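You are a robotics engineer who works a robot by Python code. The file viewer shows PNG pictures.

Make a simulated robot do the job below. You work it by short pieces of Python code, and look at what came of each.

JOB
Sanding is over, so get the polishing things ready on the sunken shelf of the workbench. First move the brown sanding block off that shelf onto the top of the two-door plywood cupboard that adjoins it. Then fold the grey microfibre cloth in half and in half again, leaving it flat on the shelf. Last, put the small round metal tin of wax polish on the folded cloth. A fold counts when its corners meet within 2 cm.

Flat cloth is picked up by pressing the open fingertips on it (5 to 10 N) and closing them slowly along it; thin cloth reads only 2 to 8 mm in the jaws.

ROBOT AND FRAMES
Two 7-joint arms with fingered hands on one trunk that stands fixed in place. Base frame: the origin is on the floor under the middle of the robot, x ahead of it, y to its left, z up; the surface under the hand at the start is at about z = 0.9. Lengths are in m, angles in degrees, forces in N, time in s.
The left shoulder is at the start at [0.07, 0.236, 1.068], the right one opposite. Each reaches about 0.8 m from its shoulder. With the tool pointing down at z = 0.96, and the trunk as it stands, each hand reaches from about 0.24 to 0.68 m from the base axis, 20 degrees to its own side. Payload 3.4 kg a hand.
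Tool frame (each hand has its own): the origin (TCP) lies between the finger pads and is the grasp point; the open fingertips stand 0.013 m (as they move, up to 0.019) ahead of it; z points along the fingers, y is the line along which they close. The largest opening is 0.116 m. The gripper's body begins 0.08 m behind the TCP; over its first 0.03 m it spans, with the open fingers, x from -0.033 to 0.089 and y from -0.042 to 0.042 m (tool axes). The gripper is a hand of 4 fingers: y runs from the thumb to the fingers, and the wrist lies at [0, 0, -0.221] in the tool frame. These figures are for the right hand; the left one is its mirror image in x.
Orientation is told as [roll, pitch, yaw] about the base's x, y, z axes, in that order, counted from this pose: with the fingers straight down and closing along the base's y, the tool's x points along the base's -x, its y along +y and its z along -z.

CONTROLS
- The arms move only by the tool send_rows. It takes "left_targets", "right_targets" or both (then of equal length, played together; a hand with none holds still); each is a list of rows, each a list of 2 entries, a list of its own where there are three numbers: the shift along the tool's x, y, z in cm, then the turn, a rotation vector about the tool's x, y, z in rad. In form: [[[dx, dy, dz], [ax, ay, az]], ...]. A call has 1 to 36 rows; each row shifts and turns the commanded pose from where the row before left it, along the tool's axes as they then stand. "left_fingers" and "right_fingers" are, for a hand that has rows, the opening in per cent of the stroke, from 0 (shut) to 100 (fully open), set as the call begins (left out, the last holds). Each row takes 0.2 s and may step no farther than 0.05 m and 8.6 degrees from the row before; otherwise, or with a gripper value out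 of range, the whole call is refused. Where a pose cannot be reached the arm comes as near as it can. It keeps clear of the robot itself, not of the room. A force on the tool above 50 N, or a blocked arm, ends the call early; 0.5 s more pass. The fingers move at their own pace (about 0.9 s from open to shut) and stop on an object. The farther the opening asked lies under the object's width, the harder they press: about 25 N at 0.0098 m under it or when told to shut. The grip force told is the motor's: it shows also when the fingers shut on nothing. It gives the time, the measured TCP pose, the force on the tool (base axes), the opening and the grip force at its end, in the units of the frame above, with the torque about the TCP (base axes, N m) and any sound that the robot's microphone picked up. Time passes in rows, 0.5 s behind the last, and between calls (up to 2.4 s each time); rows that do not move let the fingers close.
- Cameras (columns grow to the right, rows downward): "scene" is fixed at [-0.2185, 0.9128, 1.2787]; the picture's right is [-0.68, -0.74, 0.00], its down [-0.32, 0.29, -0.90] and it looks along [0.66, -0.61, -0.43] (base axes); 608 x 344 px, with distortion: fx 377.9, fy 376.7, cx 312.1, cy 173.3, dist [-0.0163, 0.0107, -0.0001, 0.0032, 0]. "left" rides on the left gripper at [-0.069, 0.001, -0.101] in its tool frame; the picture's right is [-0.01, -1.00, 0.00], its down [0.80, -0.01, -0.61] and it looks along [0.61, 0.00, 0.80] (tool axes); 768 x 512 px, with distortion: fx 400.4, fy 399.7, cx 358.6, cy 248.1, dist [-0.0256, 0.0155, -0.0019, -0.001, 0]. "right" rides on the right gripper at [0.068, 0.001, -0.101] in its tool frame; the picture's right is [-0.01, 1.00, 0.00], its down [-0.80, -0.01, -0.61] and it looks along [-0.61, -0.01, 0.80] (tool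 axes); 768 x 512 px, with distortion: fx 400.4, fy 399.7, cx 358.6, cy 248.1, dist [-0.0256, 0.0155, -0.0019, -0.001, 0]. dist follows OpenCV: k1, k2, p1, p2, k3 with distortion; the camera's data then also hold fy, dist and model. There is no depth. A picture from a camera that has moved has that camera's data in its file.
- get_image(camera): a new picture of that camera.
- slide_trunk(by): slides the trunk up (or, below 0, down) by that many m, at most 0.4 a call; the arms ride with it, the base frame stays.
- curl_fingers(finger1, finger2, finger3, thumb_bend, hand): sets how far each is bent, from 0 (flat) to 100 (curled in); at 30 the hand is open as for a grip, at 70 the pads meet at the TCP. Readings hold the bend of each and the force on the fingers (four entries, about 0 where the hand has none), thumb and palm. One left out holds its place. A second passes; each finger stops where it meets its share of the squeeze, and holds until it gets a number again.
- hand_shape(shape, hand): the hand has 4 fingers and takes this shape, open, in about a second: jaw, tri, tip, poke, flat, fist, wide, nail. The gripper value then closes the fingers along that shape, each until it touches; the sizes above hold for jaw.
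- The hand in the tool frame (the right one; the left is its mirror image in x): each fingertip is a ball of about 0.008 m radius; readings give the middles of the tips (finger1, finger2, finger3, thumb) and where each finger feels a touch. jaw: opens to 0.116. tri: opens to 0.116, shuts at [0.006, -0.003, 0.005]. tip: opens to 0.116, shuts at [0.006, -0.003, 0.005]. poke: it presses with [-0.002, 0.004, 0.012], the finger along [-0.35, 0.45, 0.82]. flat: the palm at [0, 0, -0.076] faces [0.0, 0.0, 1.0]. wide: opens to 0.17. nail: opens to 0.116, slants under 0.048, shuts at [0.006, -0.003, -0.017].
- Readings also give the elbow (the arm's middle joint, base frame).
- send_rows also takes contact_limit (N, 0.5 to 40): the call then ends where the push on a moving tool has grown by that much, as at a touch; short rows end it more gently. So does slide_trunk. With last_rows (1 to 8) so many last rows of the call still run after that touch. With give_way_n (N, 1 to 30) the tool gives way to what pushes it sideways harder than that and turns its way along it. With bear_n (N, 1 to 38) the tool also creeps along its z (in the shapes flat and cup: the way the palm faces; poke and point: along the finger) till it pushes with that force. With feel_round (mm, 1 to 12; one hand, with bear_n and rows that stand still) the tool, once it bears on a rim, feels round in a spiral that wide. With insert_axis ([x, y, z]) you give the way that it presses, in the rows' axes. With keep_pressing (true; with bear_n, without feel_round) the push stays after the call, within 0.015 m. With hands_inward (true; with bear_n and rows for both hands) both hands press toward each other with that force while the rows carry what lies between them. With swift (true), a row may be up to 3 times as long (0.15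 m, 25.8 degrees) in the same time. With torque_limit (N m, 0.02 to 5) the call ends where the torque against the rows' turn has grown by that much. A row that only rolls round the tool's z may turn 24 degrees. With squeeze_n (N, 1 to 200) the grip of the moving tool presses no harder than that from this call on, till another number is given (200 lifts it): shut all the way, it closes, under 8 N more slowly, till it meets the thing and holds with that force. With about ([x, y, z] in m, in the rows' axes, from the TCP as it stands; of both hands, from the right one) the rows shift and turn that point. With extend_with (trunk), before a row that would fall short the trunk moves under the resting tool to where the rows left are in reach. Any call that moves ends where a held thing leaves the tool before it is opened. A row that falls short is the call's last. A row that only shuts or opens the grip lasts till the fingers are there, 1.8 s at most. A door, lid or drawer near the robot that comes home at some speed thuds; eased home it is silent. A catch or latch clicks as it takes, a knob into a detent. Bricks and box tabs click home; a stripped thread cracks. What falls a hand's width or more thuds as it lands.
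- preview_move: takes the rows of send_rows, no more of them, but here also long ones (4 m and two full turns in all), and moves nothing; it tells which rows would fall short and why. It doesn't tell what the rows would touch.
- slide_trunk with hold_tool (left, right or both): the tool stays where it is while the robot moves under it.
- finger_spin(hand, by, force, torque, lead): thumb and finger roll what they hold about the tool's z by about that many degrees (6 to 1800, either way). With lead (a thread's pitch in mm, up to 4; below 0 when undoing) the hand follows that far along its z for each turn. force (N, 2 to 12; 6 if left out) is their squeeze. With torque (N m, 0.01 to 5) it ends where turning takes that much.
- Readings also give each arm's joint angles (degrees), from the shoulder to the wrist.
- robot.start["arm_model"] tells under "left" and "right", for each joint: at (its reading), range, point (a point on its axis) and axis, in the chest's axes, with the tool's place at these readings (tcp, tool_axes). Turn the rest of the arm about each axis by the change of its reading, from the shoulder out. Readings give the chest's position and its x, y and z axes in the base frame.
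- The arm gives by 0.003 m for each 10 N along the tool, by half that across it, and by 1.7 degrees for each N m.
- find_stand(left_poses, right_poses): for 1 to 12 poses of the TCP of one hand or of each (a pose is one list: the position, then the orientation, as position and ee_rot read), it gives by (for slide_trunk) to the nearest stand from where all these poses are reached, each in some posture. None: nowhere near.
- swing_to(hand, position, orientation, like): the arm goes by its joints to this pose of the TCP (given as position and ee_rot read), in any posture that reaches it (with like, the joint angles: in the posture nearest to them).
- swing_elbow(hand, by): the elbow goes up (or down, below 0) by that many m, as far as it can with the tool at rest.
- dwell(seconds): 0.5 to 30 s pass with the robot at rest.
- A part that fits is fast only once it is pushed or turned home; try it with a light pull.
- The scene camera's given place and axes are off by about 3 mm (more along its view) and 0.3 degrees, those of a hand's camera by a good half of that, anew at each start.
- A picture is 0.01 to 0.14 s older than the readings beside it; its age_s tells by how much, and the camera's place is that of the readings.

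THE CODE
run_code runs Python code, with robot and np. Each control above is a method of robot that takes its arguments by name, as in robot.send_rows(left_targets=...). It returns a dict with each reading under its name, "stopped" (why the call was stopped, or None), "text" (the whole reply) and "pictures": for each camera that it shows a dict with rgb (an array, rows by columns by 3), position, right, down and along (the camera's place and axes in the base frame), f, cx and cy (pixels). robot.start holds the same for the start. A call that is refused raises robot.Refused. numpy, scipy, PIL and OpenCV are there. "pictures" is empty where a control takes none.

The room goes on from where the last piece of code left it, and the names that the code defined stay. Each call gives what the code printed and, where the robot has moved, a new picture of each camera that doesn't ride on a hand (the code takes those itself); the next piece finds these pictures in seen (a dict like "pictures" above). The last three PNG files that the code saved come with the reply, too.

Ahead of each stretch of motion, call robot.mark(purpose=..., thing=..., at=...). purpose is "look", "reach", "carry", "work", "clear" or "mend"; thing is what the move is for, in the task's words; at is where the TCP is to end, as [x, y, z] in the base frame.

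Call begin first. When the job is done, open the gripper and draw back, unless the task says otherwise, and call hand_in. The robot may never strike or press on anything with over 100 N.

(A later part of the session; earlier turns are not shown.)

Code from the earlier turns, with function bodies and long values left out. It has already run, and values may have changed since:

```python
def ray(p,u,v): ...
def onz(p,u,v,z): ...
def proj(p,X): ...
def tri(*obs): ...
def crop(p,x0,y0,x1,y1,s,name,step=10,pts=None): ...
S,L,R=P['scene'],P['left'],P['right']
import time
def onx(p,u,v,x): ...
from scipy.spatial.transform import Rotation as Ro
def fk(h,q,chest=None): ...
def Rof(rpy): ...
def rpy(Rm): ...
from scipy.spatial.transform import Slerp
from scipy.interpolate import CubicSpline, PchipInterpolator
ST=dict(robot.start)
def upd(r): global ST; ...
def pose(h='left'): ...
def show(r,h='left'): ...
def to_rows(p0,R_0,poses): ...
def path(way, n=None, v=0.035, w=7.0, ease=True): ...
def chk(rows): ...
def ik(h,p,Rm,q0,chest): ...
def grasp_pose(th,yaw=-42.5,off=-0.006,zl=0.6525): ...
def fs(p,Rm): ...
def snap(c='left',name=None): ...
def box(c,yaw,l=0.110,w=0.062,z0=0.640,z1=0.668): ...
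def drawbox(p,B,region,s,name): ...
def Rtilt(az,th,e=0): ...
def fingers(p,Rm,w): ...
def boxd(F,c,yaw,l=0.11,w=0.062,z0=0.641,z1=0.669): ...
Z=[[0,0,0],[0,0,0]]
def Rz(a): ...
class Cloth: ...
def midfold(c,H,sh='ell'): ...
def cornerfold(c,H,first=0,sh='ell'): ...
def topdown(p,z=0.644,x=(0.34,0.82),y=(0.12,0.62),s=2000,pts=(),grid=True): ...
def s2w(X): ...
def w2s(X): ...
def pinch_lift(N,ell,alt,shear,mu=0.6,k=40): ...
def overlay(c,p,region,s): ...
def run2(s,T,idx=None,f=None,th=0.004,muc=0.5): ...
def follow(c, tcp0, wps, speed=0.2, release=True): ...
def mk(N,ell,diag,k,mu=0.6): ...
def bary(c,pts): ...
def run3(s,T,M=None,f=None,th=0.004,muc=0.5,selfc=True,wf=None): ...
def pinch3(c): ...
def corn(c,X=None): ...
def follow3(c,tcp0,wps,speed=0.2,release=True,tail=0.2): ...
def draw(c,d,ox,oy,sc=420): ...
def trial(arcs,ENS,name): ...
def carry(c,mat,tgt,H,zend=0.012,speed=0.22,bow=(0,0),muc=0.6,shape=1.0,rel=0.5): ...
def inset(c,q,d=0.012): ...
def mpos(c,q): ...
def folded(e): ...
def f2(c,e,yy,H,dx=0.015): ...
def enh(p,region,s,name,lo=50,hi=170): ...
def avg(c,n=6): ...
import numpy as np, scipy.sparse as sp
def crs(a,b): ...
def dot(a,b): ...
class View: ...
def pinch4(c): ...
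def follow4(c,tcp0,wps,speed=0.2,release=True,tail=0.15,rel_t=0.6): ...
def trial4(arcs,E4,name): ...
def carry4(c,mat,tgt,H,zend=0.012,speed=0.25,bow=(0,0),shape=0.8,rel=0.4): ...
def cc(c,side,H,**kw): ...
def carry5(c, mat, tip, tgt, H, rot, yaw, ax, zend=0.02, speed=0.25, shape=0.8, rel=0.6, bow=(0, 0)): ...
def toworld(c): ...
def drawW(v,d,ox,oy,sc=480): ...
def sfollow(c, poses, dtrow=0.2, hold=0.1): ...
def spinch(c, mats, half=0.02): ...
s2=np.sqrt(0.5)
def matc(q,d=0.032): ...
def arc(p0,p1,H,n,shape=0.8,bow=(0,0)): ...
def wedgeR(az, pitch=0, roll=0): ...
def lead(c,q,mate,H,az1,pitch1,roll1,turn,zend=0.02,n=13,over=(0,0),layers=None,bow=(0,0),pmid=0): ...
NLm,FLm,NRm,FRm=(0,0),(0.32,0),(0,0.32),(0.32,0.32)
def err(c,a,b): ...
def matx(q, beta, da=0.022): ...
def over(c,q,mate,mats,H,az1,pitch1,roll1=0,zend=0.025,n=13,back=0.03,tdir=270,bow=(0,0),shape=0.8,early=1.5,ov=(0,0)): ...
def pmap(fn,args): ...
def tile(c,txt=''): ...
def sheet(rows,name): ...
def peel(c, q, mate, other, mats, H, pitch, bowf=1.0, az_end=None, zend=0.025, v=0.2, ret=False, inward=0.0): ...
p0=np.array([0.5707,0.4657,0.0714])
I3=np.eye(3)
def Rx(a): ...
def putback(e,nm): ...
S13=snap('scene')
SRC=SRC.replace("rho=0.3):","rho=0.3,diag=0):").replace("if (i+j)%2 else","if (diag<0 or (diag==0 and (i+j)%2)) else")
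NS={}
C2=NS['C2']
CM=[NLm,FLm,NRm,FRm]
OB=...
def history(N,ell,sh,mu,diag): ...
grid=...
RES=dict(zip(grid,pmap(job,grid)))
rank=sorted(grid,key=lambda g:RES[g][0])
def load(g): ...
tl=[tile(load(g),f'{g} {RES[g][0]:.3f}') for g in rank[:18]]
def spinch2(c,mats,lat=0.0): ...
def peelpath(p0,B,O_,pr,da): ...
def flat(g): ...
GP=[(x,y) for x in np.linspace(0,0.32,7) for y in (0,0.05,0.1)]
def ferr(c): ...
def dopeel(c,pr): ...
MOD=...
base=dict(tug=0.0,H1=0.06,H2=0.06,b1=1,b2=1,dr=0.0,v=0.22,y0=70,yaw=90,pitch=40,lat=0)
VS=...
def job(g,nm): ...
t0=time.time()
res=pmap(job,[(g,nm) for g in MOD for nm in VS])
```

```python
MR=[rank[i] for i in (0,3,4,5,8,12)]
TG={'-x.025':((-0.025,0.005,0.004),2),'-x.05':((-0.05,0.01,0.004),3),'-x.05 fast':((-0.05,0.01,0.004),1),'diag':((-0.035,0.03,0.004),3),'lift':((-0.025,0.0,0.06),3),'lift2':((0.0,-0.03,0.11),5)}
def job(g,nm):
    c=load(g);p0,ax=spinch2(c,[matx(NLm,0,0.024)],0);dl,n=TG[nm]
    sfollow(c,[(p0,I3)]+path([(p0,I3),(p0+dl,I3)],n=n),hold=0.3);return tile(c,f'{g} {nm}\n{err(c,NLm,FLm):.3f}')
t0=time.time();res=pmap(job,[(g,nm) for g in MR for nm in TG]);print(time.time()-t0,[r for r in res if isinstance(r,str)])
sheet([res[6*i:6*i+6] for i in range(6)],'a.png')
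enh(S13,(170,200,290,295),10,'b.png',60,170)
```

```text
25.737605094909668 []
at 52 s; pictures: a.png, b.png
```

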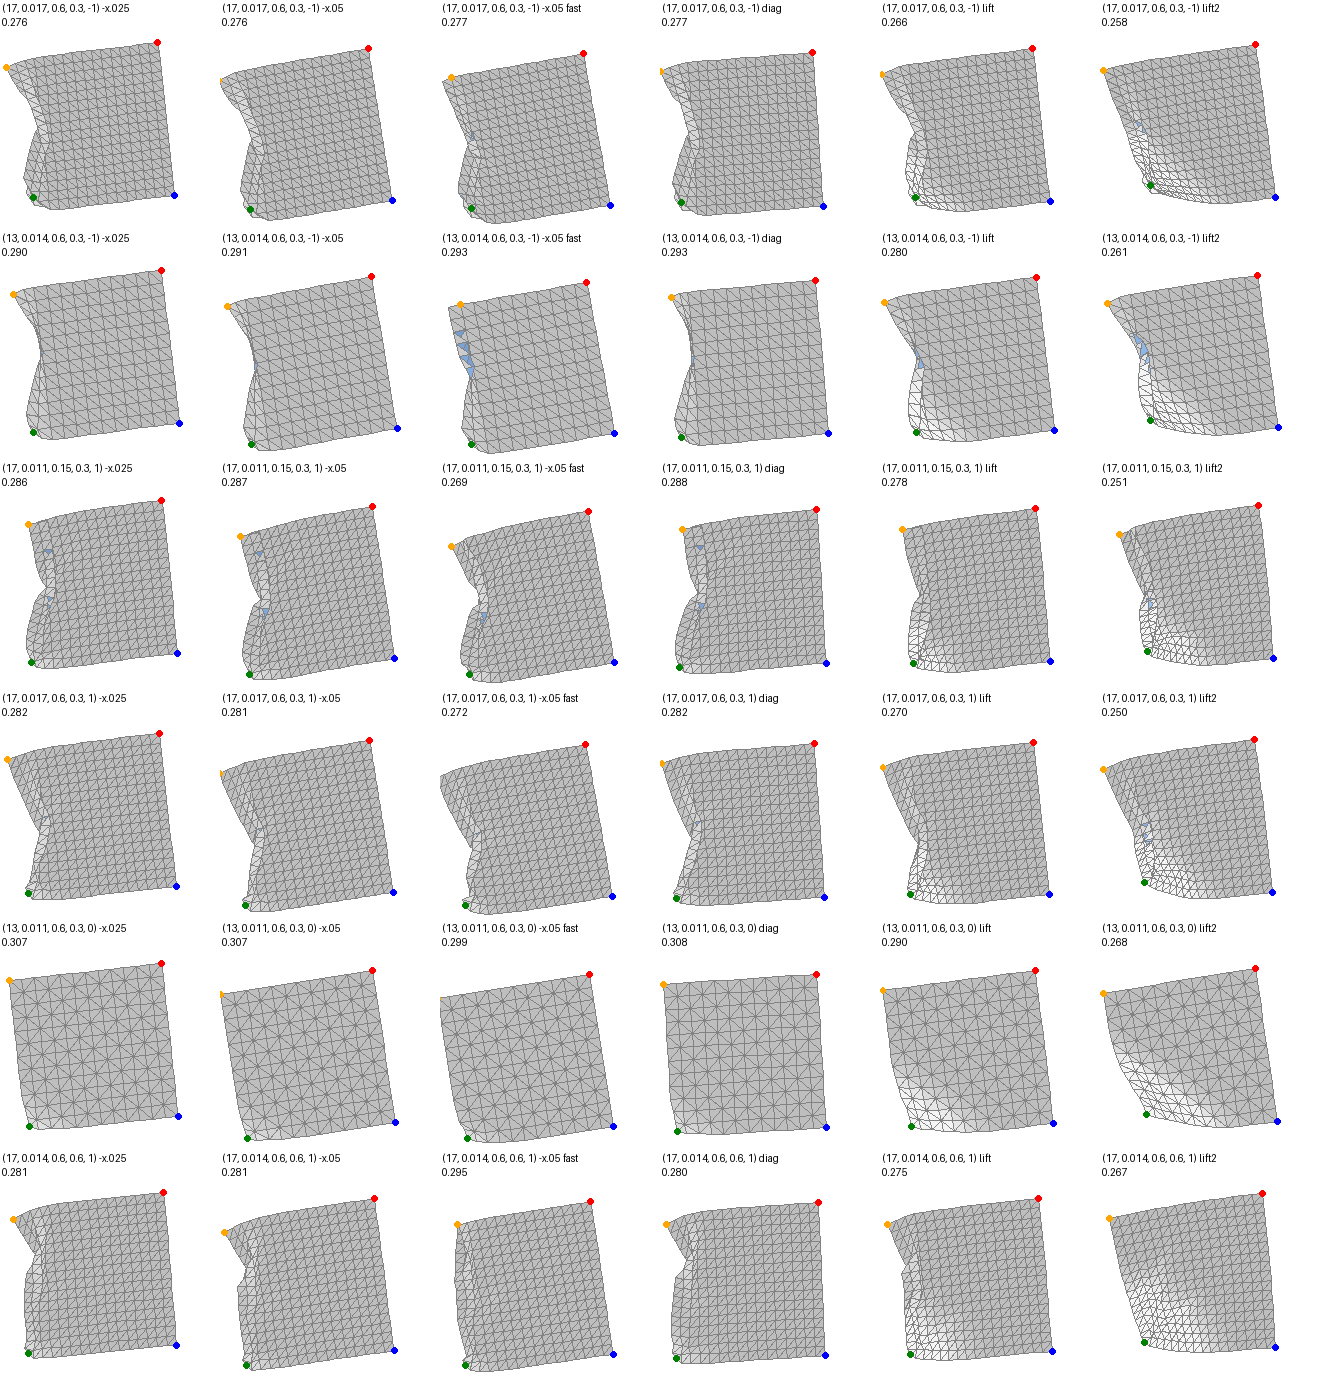

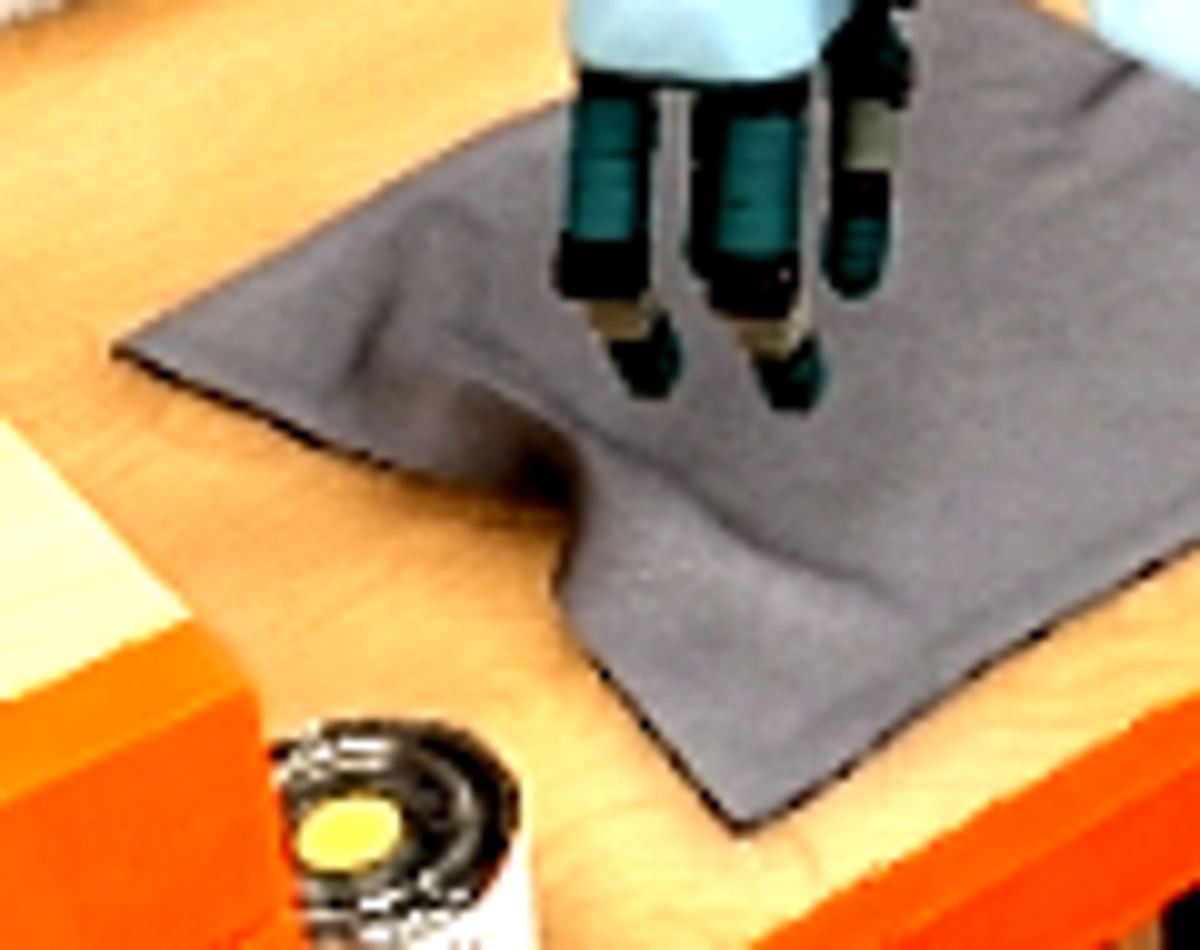

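```python
def spread(c,half,ins,push=0.0):
    M=c.bary([(0.15-half,ins),(0.15+half,ins)]);P0=M@c.X.T;P1=P0.copy();P1[:,2]=0
    c.run(0.3,M,lambda t:P0+(P1-P0)*t);mid=P1.mean(0);u=P1[1]-P1[0];l=np.linalg.norm(u);u/=l
    P2=np.array([mid-u*half*1.02,mid+u*half*1.02])+[0,push,0]
    c.run(0.5,M,lambda t:P1+(P2-P1)*t);c.run(0.2,M,lambda t:P2);c.run(0.5);return l
SP={'.04':(0.04,0.008,0),'.055':(0.055,0.008,0),'.055 out':(0.055,0.008,0.02),'.055 in.02':(0.055,0.02,0),'.07':(0.07,0.01,0.01)}
def job(g,nm):
    c=load(g);l=spread(c,*SP[nm]);return tile(c,f'{g} {nm}\n{err(c,NLm,FLm):.3f} l {l:.3f} z {c.X[2].max():.3f}')
t0=time.time();res=pmap(job,[(g,nm) for g in MR for nm in SP]);print(time.time()-t0,[r for r in res if isinstance(r,str)])
sheet([res[5*i:5*i+5] for i in range(6)],'a.png')
```

```text
28.851262092590332 []
at 52 s; pictures: a.png
```

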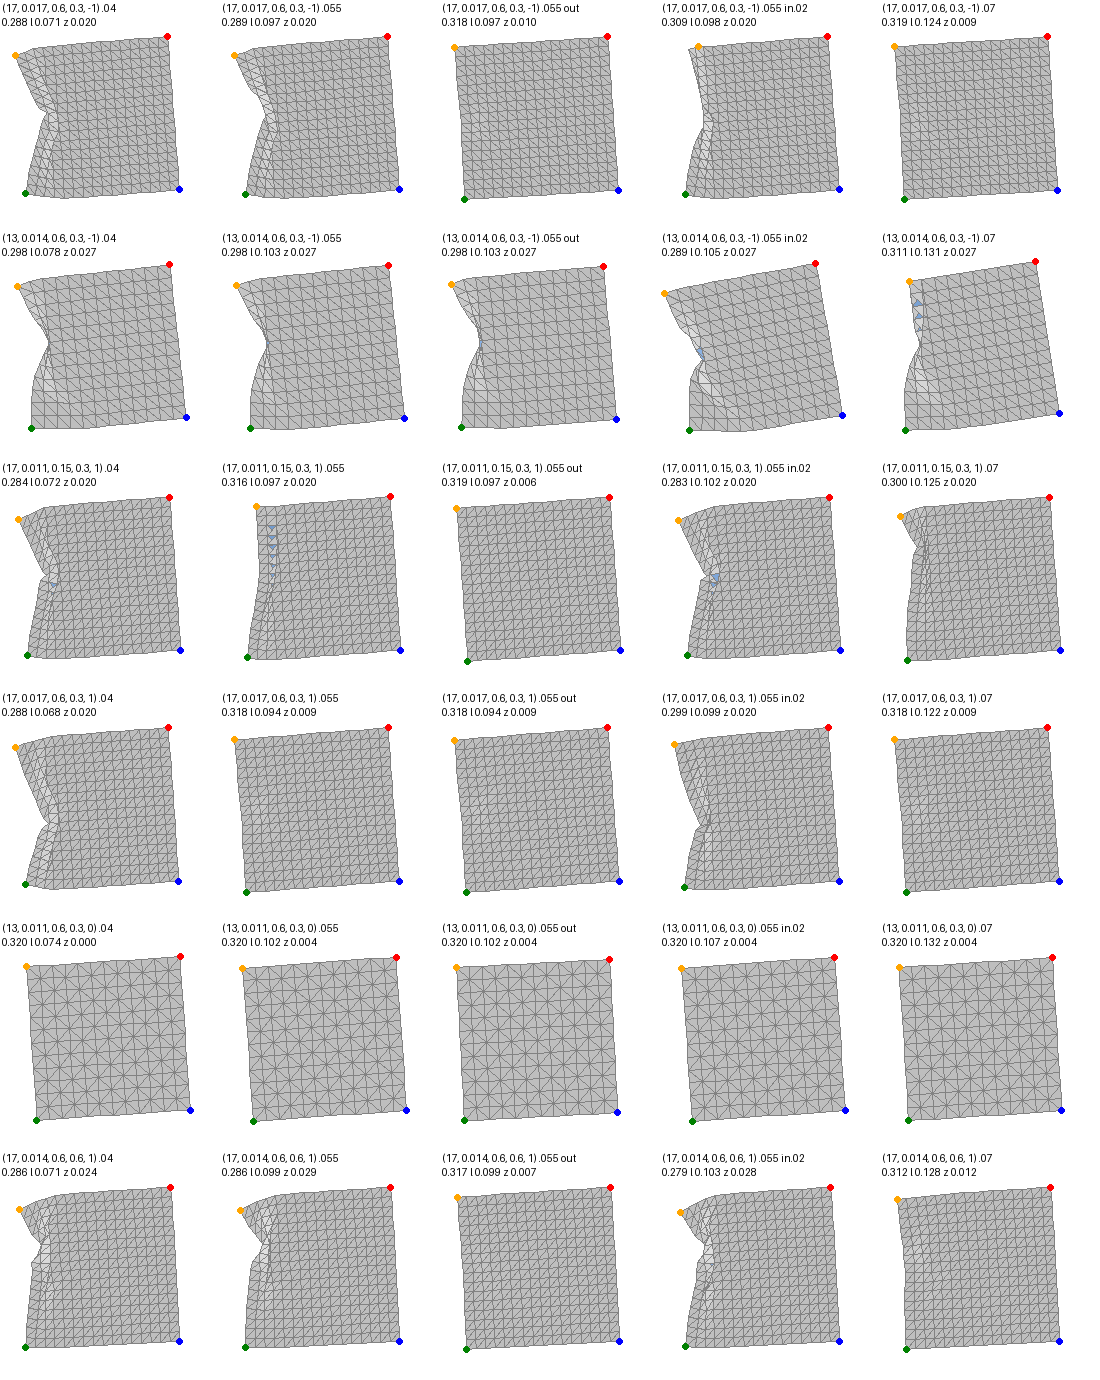

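```python
p,Rm=pose()
Rs_=Rof([0,-15,90.5]);tipm=np.array([0.558,0.540,0.6505]);ps=tipm-Rs_@[0.019,0,0.005]+[0,0,0.008]
w=path([(p,Rm),(np.array([0.53,0.54,0.72]),Rof([0,-10,76])),(ps+[0,0,0.02],Rs_),(ps,Rs_)],v=0.022,w=7.5)
rows=to_rows(p,Rm,w);print(chk(rows),ps)
t=robot.preview_move(left_targets=rows+to_rows(ps,Rs_,[(ps+[0,0.015,-0.008],Rs_)]))['text'];assert t.startswith('every'),t
robot.mark(purpose='mend',thing='grey microfibre cloth',at=[float(x) for x in ps])
show(robot.send_rows(left_targets=rows,left_fingers=78))
L14=snap('left','l.png');S14=snap('scene');crop(S14,170,170,350,300,6,'b.png')
```

```text
(10, np.float64(2.110177357932016), np.float64(7.322833972128127)) [0.5579 0.5571 0.6682]
stopped: None t 54.1
   position [0.5574, 0.5569, 0.6678]
   ee_rot [0.1, -15.0, 90.4]
   contact_force [-0.7, 0.7, -0.8]
   gripper_width 0.0899
   grasp_force 0.1
   finger forces [0.1, 0.0, 0.0, 0.0, 0.1, 0.0]
   joint angles [106.3, 50.1, -124.5, 47.1, -82.5, 80.1, -5.1]
   elbow [0.2599, 0.4289, 0.9174]
   chest [0.0022, -0.0006, 0.8781]
  > left joints allow a turn about the tool's z of: [160.0, -180.0]
at 54 s; pictures: scene, l.png, b.png
```

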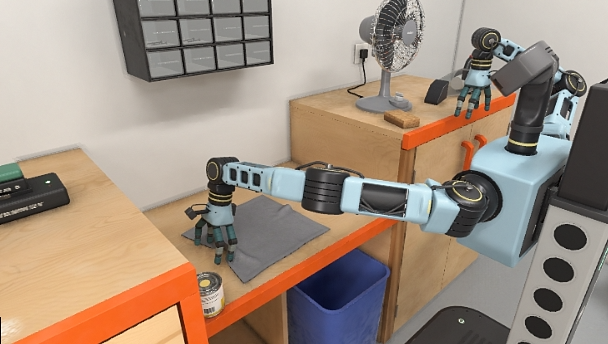

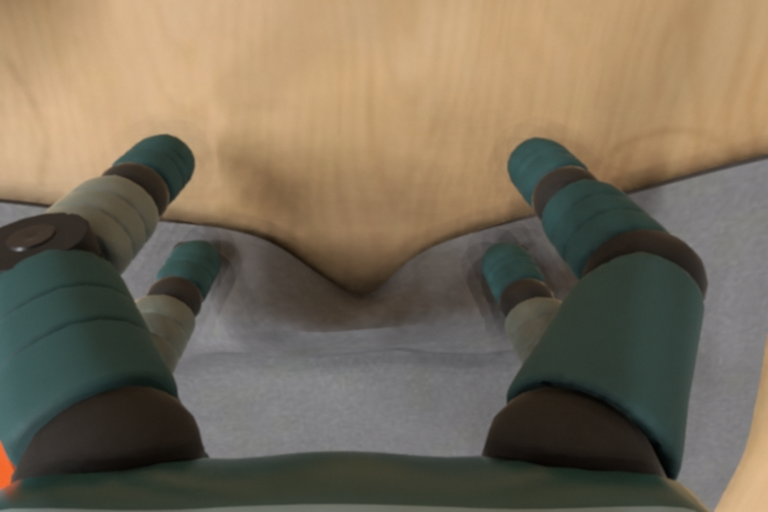

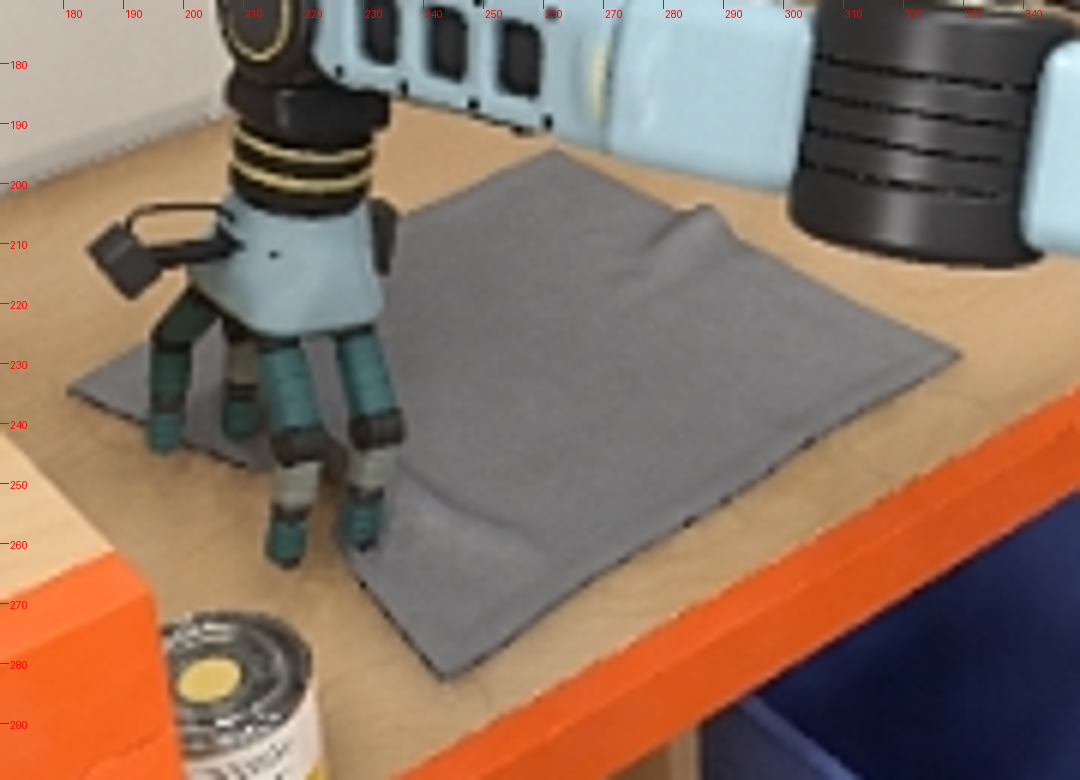

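```python
show(robot.send_rows(left_targets=[Z]*4,bear_n=4))
p,Rm=pose()
w=[(p+[0,d_,0],Rm) for d_ in (0,0.003,0.007,0.011,0.013)]
show(robot.send_rows(left_targets=to_rows(p,Rm,w),left_fingers=100,bear_n=4))
L15=snap('left','l.png');S15=snap('scene');crop(S15,170,170,350,300,6,'b.png')
```

```text
stopped: None t 55.3
   position [0.5569, 0.5572, 0.663]
   ee_rot [0.1, -14.9, 90.4]
   contact_force [0.2, -0.3, -0.1]
   gripper_width 0.0899
   grasp_force 0.1
   finger forces [0.1, 0.0, 0.1, 0.1, 0.0, 0.1]
   joint angles [105.7, 50.1, -124.4, 46.8, -82.4, 79.5, -5.2]
   elbow [0.2629, 0.4297, 0.915]
   chest [0.0022, -0.0006, 0.8781]
  > left joints allow a turn about the tool's z of: [160.0, -180.0]
stopped: None t 57.3
   position [0.557, 0.5727, 0.6598]
   ee_rot [0.1, -14.9, 90.4]
   contact_force [0.1, -0.8, 1.9]
   gripper_width 0.116
   grasp_force 0.1
   finger forces [0.0, 0.2, 0.1, 0.1, 0.1, 0.0]
   joint angles [103.4, 49.0, -123.7, 41.6, -81.4, 78.9, -8.9]
   elbow [0.2677, 0.4274, 0.9093]
   chest [0.0021, -0.0008, 0.8781]
  > left joints allow a turn about the tool's z of: [160.0, -180.0]
at 57 s; pictures: scene, l.png, b.png
```

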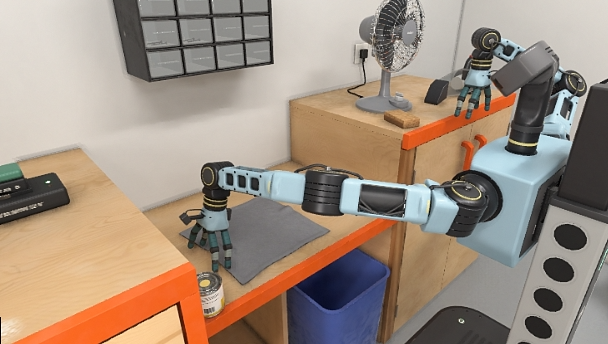

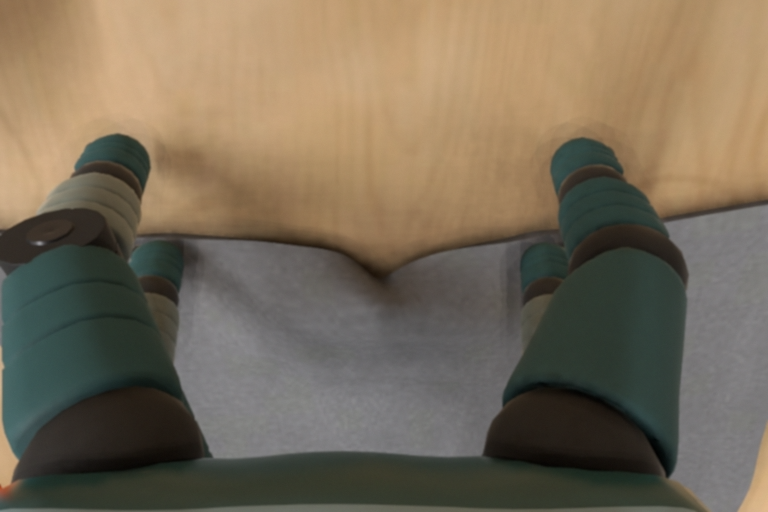

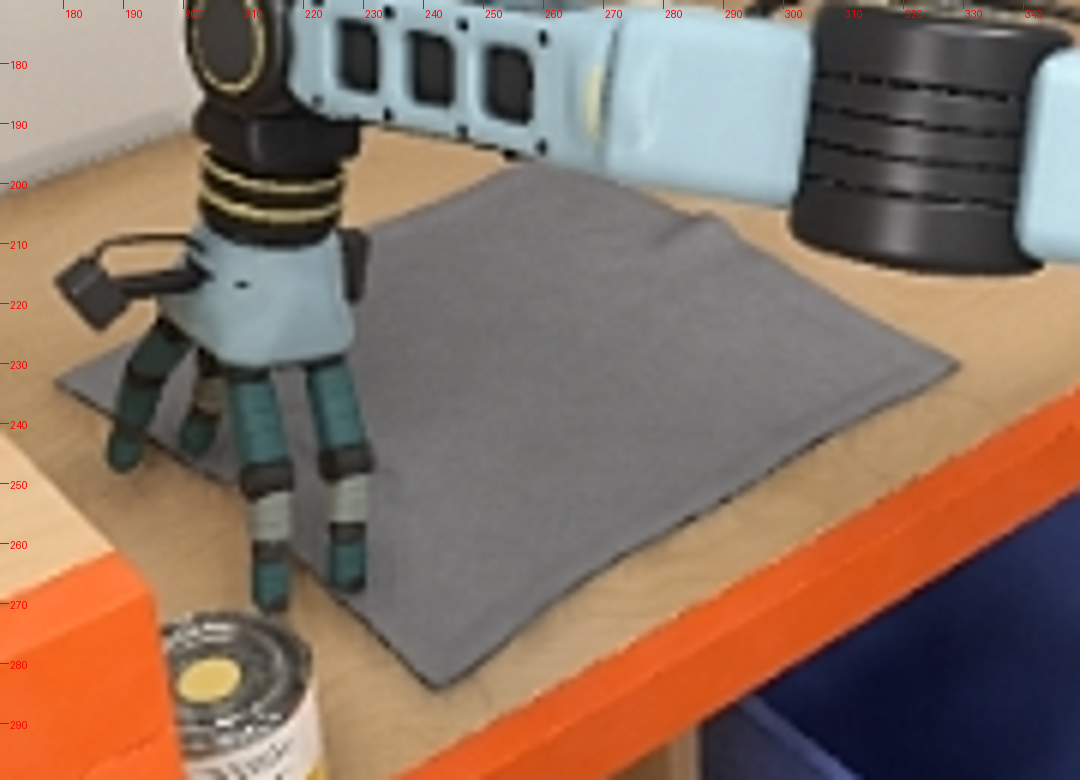

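```python
for nm,uv in [('NL',(241.7,284.7)),('FL',(178.2,233.2)),('NR',(329.6,230.4))]: print(nm,onz(S15,*uv,0.643))
rim=np.array([onz(L,*uv,0.711) for uv in [(95.7,32),(116,8.5),(140,20),(156,50),(150,68),(135,72.3),(112,64),(100,48)]])[:,:2]
A_=np.c_[2*rim,np.ones(len(rim))];s_=np.linalg.lstsq(A_,(rim**2).sum(1),rcond=None)[0];print('tin',s_[:2],np.sqrt(s_[2]+s_[:2]@s_[:2]))
print('notch',onz(L15,385,278,0.644),onz(L15,340,252,0.644),onz(L15,425,256,0.644))
grid=[(21,ell,sh,mu,dg) for ell in (0.009,0.012,0.015,0.018) for sh in (0.3,1.0) for mu in (0.3,0.6) for dg in (0,1,-1)]
def job(*g):
    e,c=history(*g);return e,c.X,c.th,c.side
t0=time.time();RES.update(dict(zip(grid,pmap(job,grid))));print(time.time()-t0)
rank2=sorted(grid,key=lambda g:RES[g][0])
tl=[tile(load(g),f'{g} {RES[g][0]:.3f}') for g in rank2[:12]]
sheet([tl[6*i:6*i+6] for i in range(2)],'a.png')
```

```text
NL [0.4151 0.5619 0.643 ]
FL [0.7254 0.58   0.643 ]
NR [0.4358 0.2414 0.643 ]
tin [0.4062 0.6582] 0.036982890768938195
notch [0.5672 0.5453 0.644 ] [0.5509 0.5553 0.644 ] [0.5811 0.5542 0.644 ]
217.60263299942017
at 57 s; pictures: a.png
```

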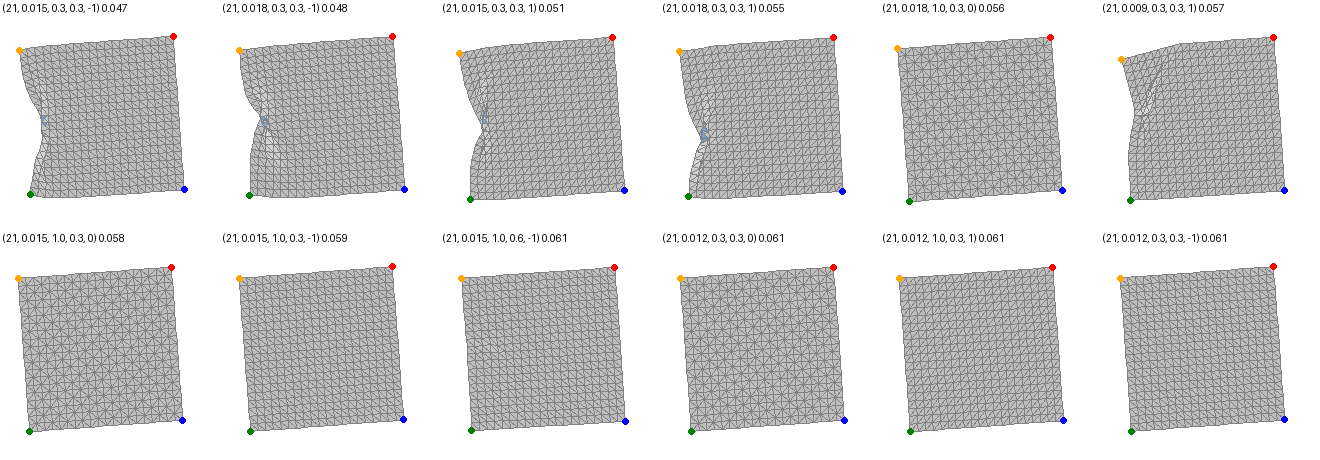

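```python
print(ST['left_position'])
MOD=[(21,0.015,0.3,0.3,-1),(21,0.015,0.3,0.3,1),(21,0.012,0.3,0.4,0),(21,0.016,0.5,0.6,-1),(21,0.011,0.3,0.5,1)]
base=dict(tug=0.0,H1=0.06,H2=0.06,b1=1,b2=1,dr=0.0,v=0.22,y0=70,yaw=90,pitch=40,lat=0)
VS={'.04':dict(H1=0.04,H2=0.04),'.06':{},'.08':dict(H1=0.08,H2=0.08,b1=0.9,b2=0.9,dr=-0.005),'.05/.10':dict(H1=0.05,H2=0.10,b2=0.9),'.06 dr.02':dict(dr=0.02),'.06 b1.2':dict(b1=1.25,b2=1.25),'.08 dr.02':dict(H1=0.08,H2=0.08,dr=0.02),'.06 fast':dict(v=0.36)}
def job(g,nm):
    c=dopeel(flat(g),{**base,**VS[nm]});return tile(c,f'{g} {nm}\n{err(c,NLm,NRm):.3f} {err(c,FLm,FRm):.3f} m{ferr(c):.3f}')
t0=time.time();res=pmap(job,[(g,nm) for g in MOD for nm in VS]);print(time.time()-t0,[r for r in res if isinstance(r,str)])
sheet([res[8*i:8*i+8] for i in range(5)],'a.png')
```

```text
[0.557, 0.5727, 0.6598]
136.14902782440186 []
at 57 s; pictures: a.png
```

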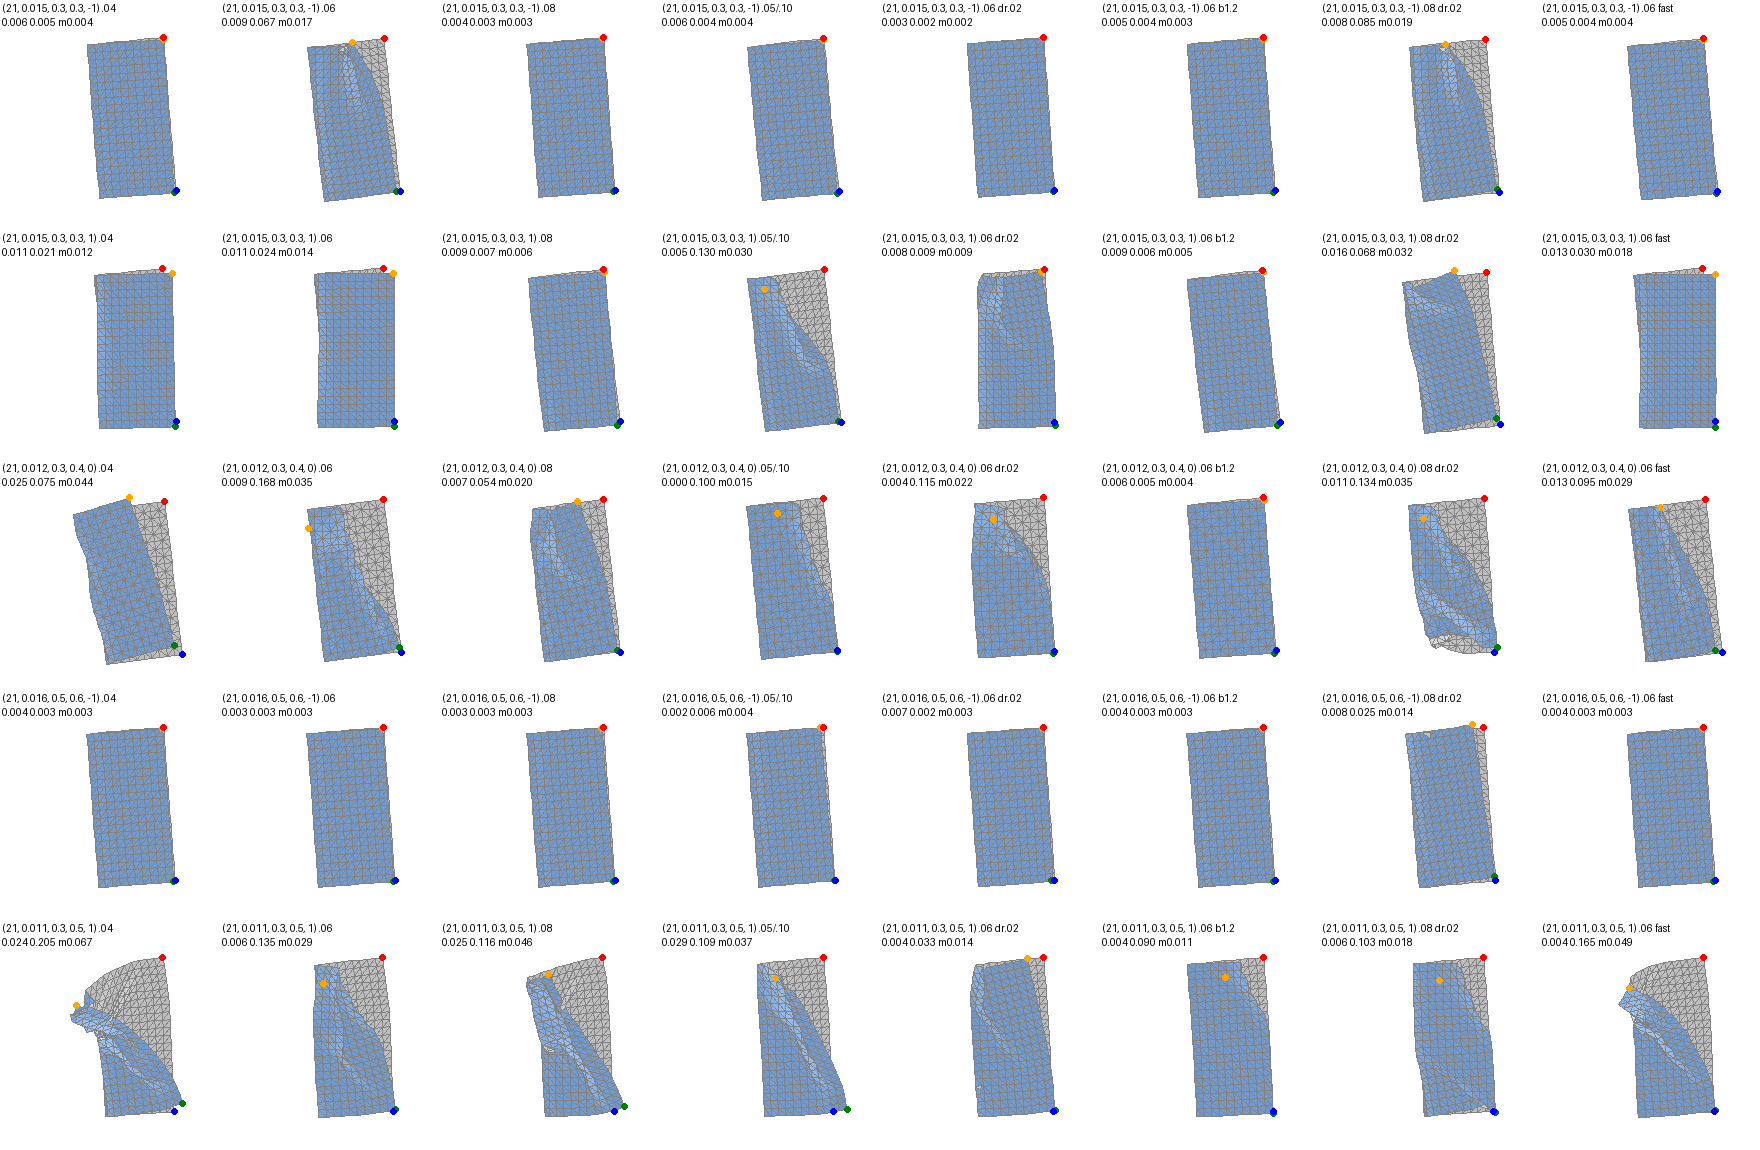

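```python
MOD=[(21,0.015,0.3,0.3,-1),(21,0.015,0.3,0.3,1),(21,0.012,0.3,0.4,0),(21,0.011,0.3,0.5,1),(17,0.014,0.6,0.3,1),(21,0.011,0.3,0.5,-1)]
VS={'1.25':dict(b1=1.25,b2=1.25),'1.4':dict(b1=1.4,b2=1.4),'1.2/1.45':dict(b1=1.2,b2=1.45),'1.4 .045':dict(b1=1.4,b2=1.4,H1=0.045,H2=0.045),'1.3 .075':dict(b1=1.3,b2=1.3,H1=0.075,H2=0.07),'1.55':dict(b1=1.5,b2=1.6)}
t0=time.time();res=pmap(job,[(g,nm) for g in MOD for nm in VS]);print(time.time()-t0,[r for r in res if isinstance(r,str)])
sheet([res[6*i:6*i+6] for i in range(6)],'a.png')
```

```text
131.36412596702576 []
at 57 s; pictures: a.png
```

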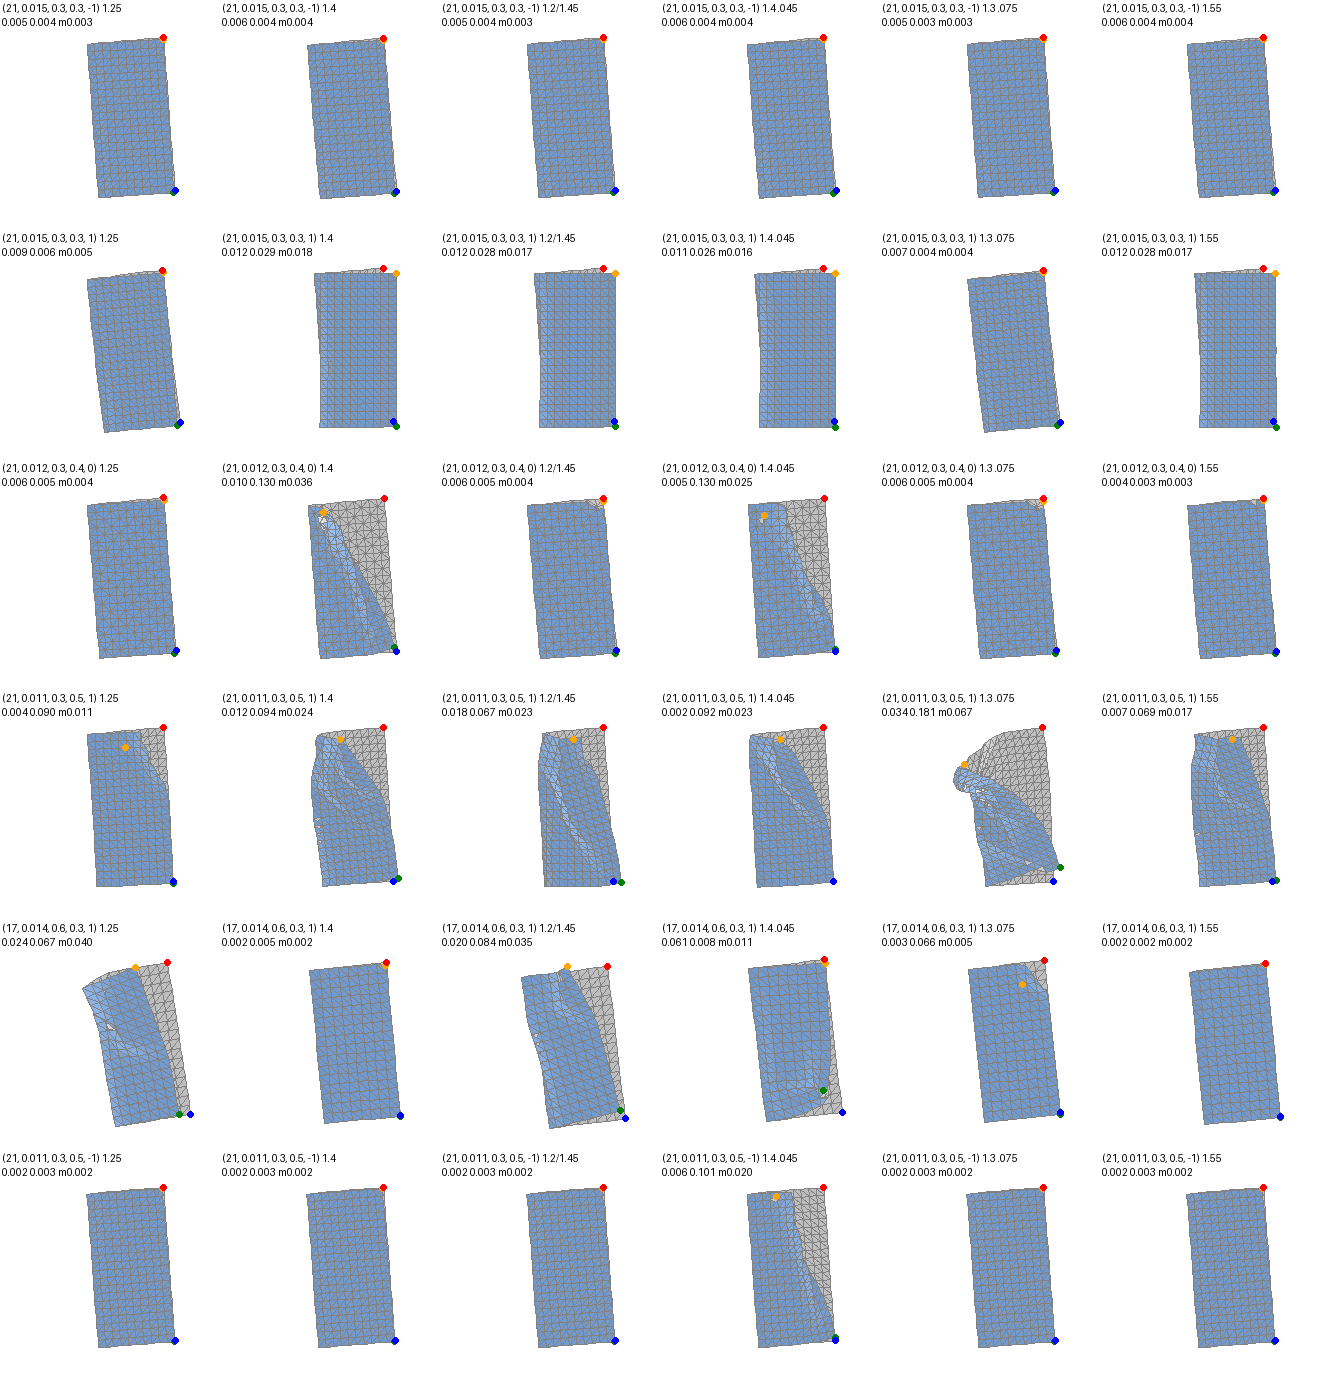

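```python
p,Rm=pose()
pa=np.array([0.462,0.525,0.728]);Ra=Rof([0,8,52])
sl=Slerp([0,1],Ro.from_matrix([Rm,Ra]))
w=path([(p,Rm),(p+[-0.004,-0.003,0.03],sl(0.08).as_matrix()),(np.array([0.51,0.54,0.725]),sl(0.5).as_matrix()),(pa,Ra)],v=0.025,w=7)
rows=to_rows(p,Rm,w);print(chk(rows))
for a_,b_ in w:
    F=fingers(a_,b_,0.116);print(round((np.hypot(np.maximum(0,np.hypot(F[:,0]-0.4065,F[:,1]-0.6575)-0.037),np.maximum(0,F[:,2]-0.711))-F[:,3]).min(),3),end=' ')
t=robot.preview_move(left_targets=rows)['text'];assert t.startswith('every'),t
robot.mark(purpose='reach',thing='near left corner of the grey microfibre cloth',at=[0.42,0.535,0.66])
show(robot.send_rows(left_targets=rows))
L16=snap('left','l.png');S16=snap('scene');crop(S16,170,170,350,300,6,'b.png');topdown(L16,x=(0.36,0.56),y=(0.44,0.64),s=4000).save('a.png')
```

```text
(9, np.float64(2.511760049864227), np.float64(6.579674636744127))
0.06 0.058 0.054 0.049 0.046 0.042 0.039 0.036 0.034 stopped: None t 59.7
   position [0.4632, 0.5244, 0.7278]
   ee_rot [0.1, 7.8, 52.0]
   contact_force [-1.0, -0.1, -0.3]
   gripper_width 0.1152
   grasp_force 0.1
   finger forces [0.0, 0.1, 0.0, 0.0, 0.0, 0.0]
   joint angles [118.4, 69.2, -117.2, 64.5, -75.5, 99.1, -44.2]
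   elbow [0.1811, 0.4855, 0.9226]
   chest [0.0019, -0.0004, 0.8781]
  > left joints allow a turn about the tool's z of: [120.0, -220.0]
at 60 s; pictures: scene, l.png, b.png, a.png
```

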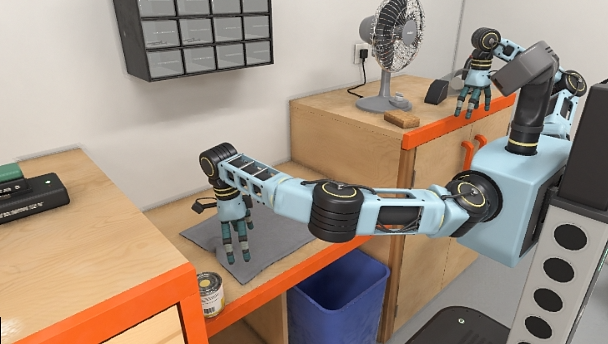

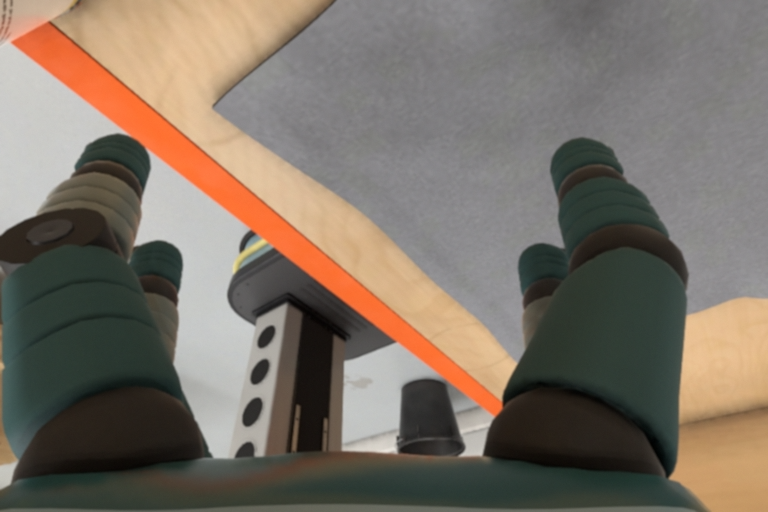

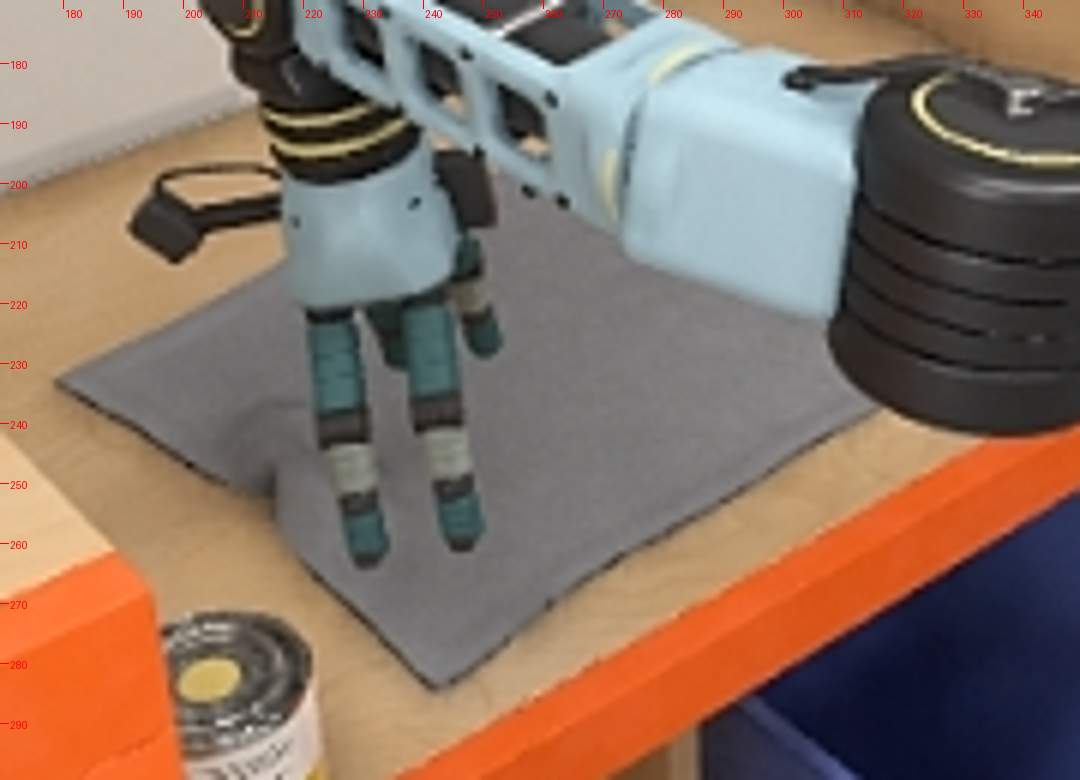

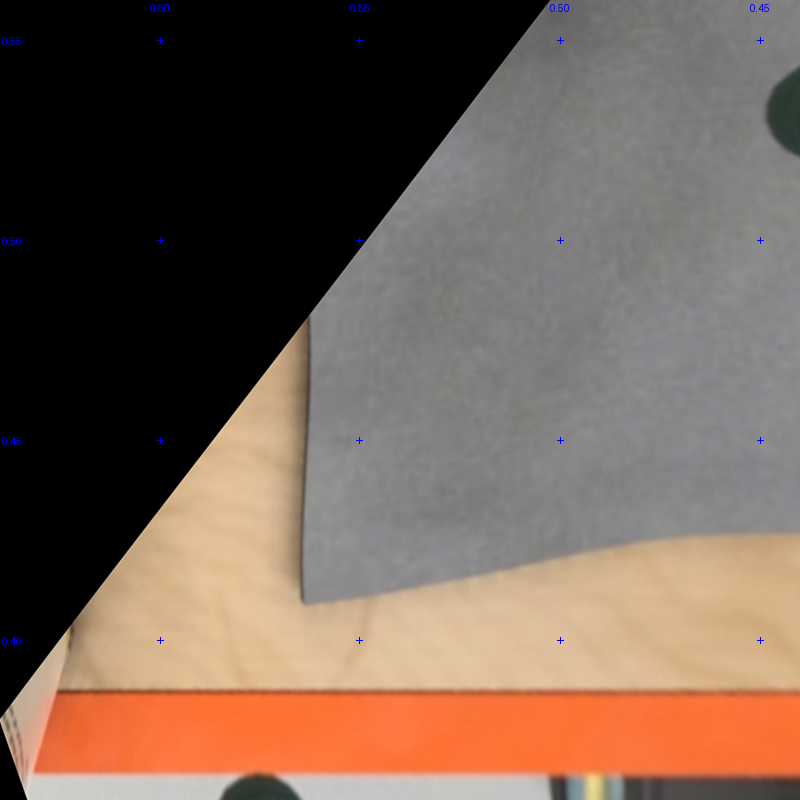

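```python
p,Rm=pose()
Rk=Rof([0,15,49]);GO=np.array([-0.019,0,0.005]);tipm=np.array([0.429,0.5466,0.651]);pk=tipm-Rk@GO+[0,0,0.003]
w=path([(p,Rm),(pk+[0.012,-0.008,0.04],Rof([0,12,50])),(pk+[0.001,-0.001,0.015],Rk),(pk,Rk)],n=7)
rows=to_rows(p,Rm,w);print(chk(rows),pk)
t=robot.preview_move(left_targets=rows)['text'];assert t.startswith('every'),t
show(robot.send_rows(left_targets=rows,left_fingers=22.5))
show(robot.send_rows(left_targets=[Z]*5,bear_n=6))
print(ST['left_fingertips'])
L17=snap('left','l.png');S17=snap('scene');crop(S17,170,170,350,300,6,'b.png')
```

```text
(7, np.float64(1.452099279796296), np.float64(1.6187635552915929)) [0.4178 0.5337 0.6637]
stopped: None t 61.7
   position [0.4157, 0.5327, 0.6634]
   ee_rot [0.1, 15.1, 49.2]
   contact_force [-1.5, -0.2, -0.3]
   gripper_width 0.0248
   grasp_force 0.2
   finger forces [0.1, 0.0, 0.1, 0.0, 0.0, 0.0]
   joint angles [111.8, 75.9, -118.4, 67.5, -72.9, 97.1, -50.7]
   elbow [0.1574, 0.4938, 0.8974]
   chest [0.0018, -0.0004, 0.8781]
  > left joints allow a turn about the tool's z of: [120.0, -220.0]
stopped: None t 62.9
   position [0.415, 0.5313, 0.6614]
   ee_rot [0.0, 15.0, 49.2]
   contact_force [1.2, 1.1, 3.5]
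   gripper_width 0.0272
   grasp_force 0.0
   finger forces [0.1, 0.0, 0.1, 0.1, 0.0, 0.0]
   joint angles [111.4, 76.3, -118.4, 68.2, -73.1, 96.4, -50.4]
   elbow [0.1557, 0.4968, 0.8988]
   chest [0.0016, -0.0007, 0.8781]
  > left joints allow a turn about the tool's z of: [120.0, -220.0]
[[-0.0188, 0.0203, 0.0043], [0.019, 0.0206, 0.0054], [0.019, -0.0212, 0.0048], [-0.0185, -0.0211, 0.0045]]
at 63 s; pictures: scene, l.png, b.png
```

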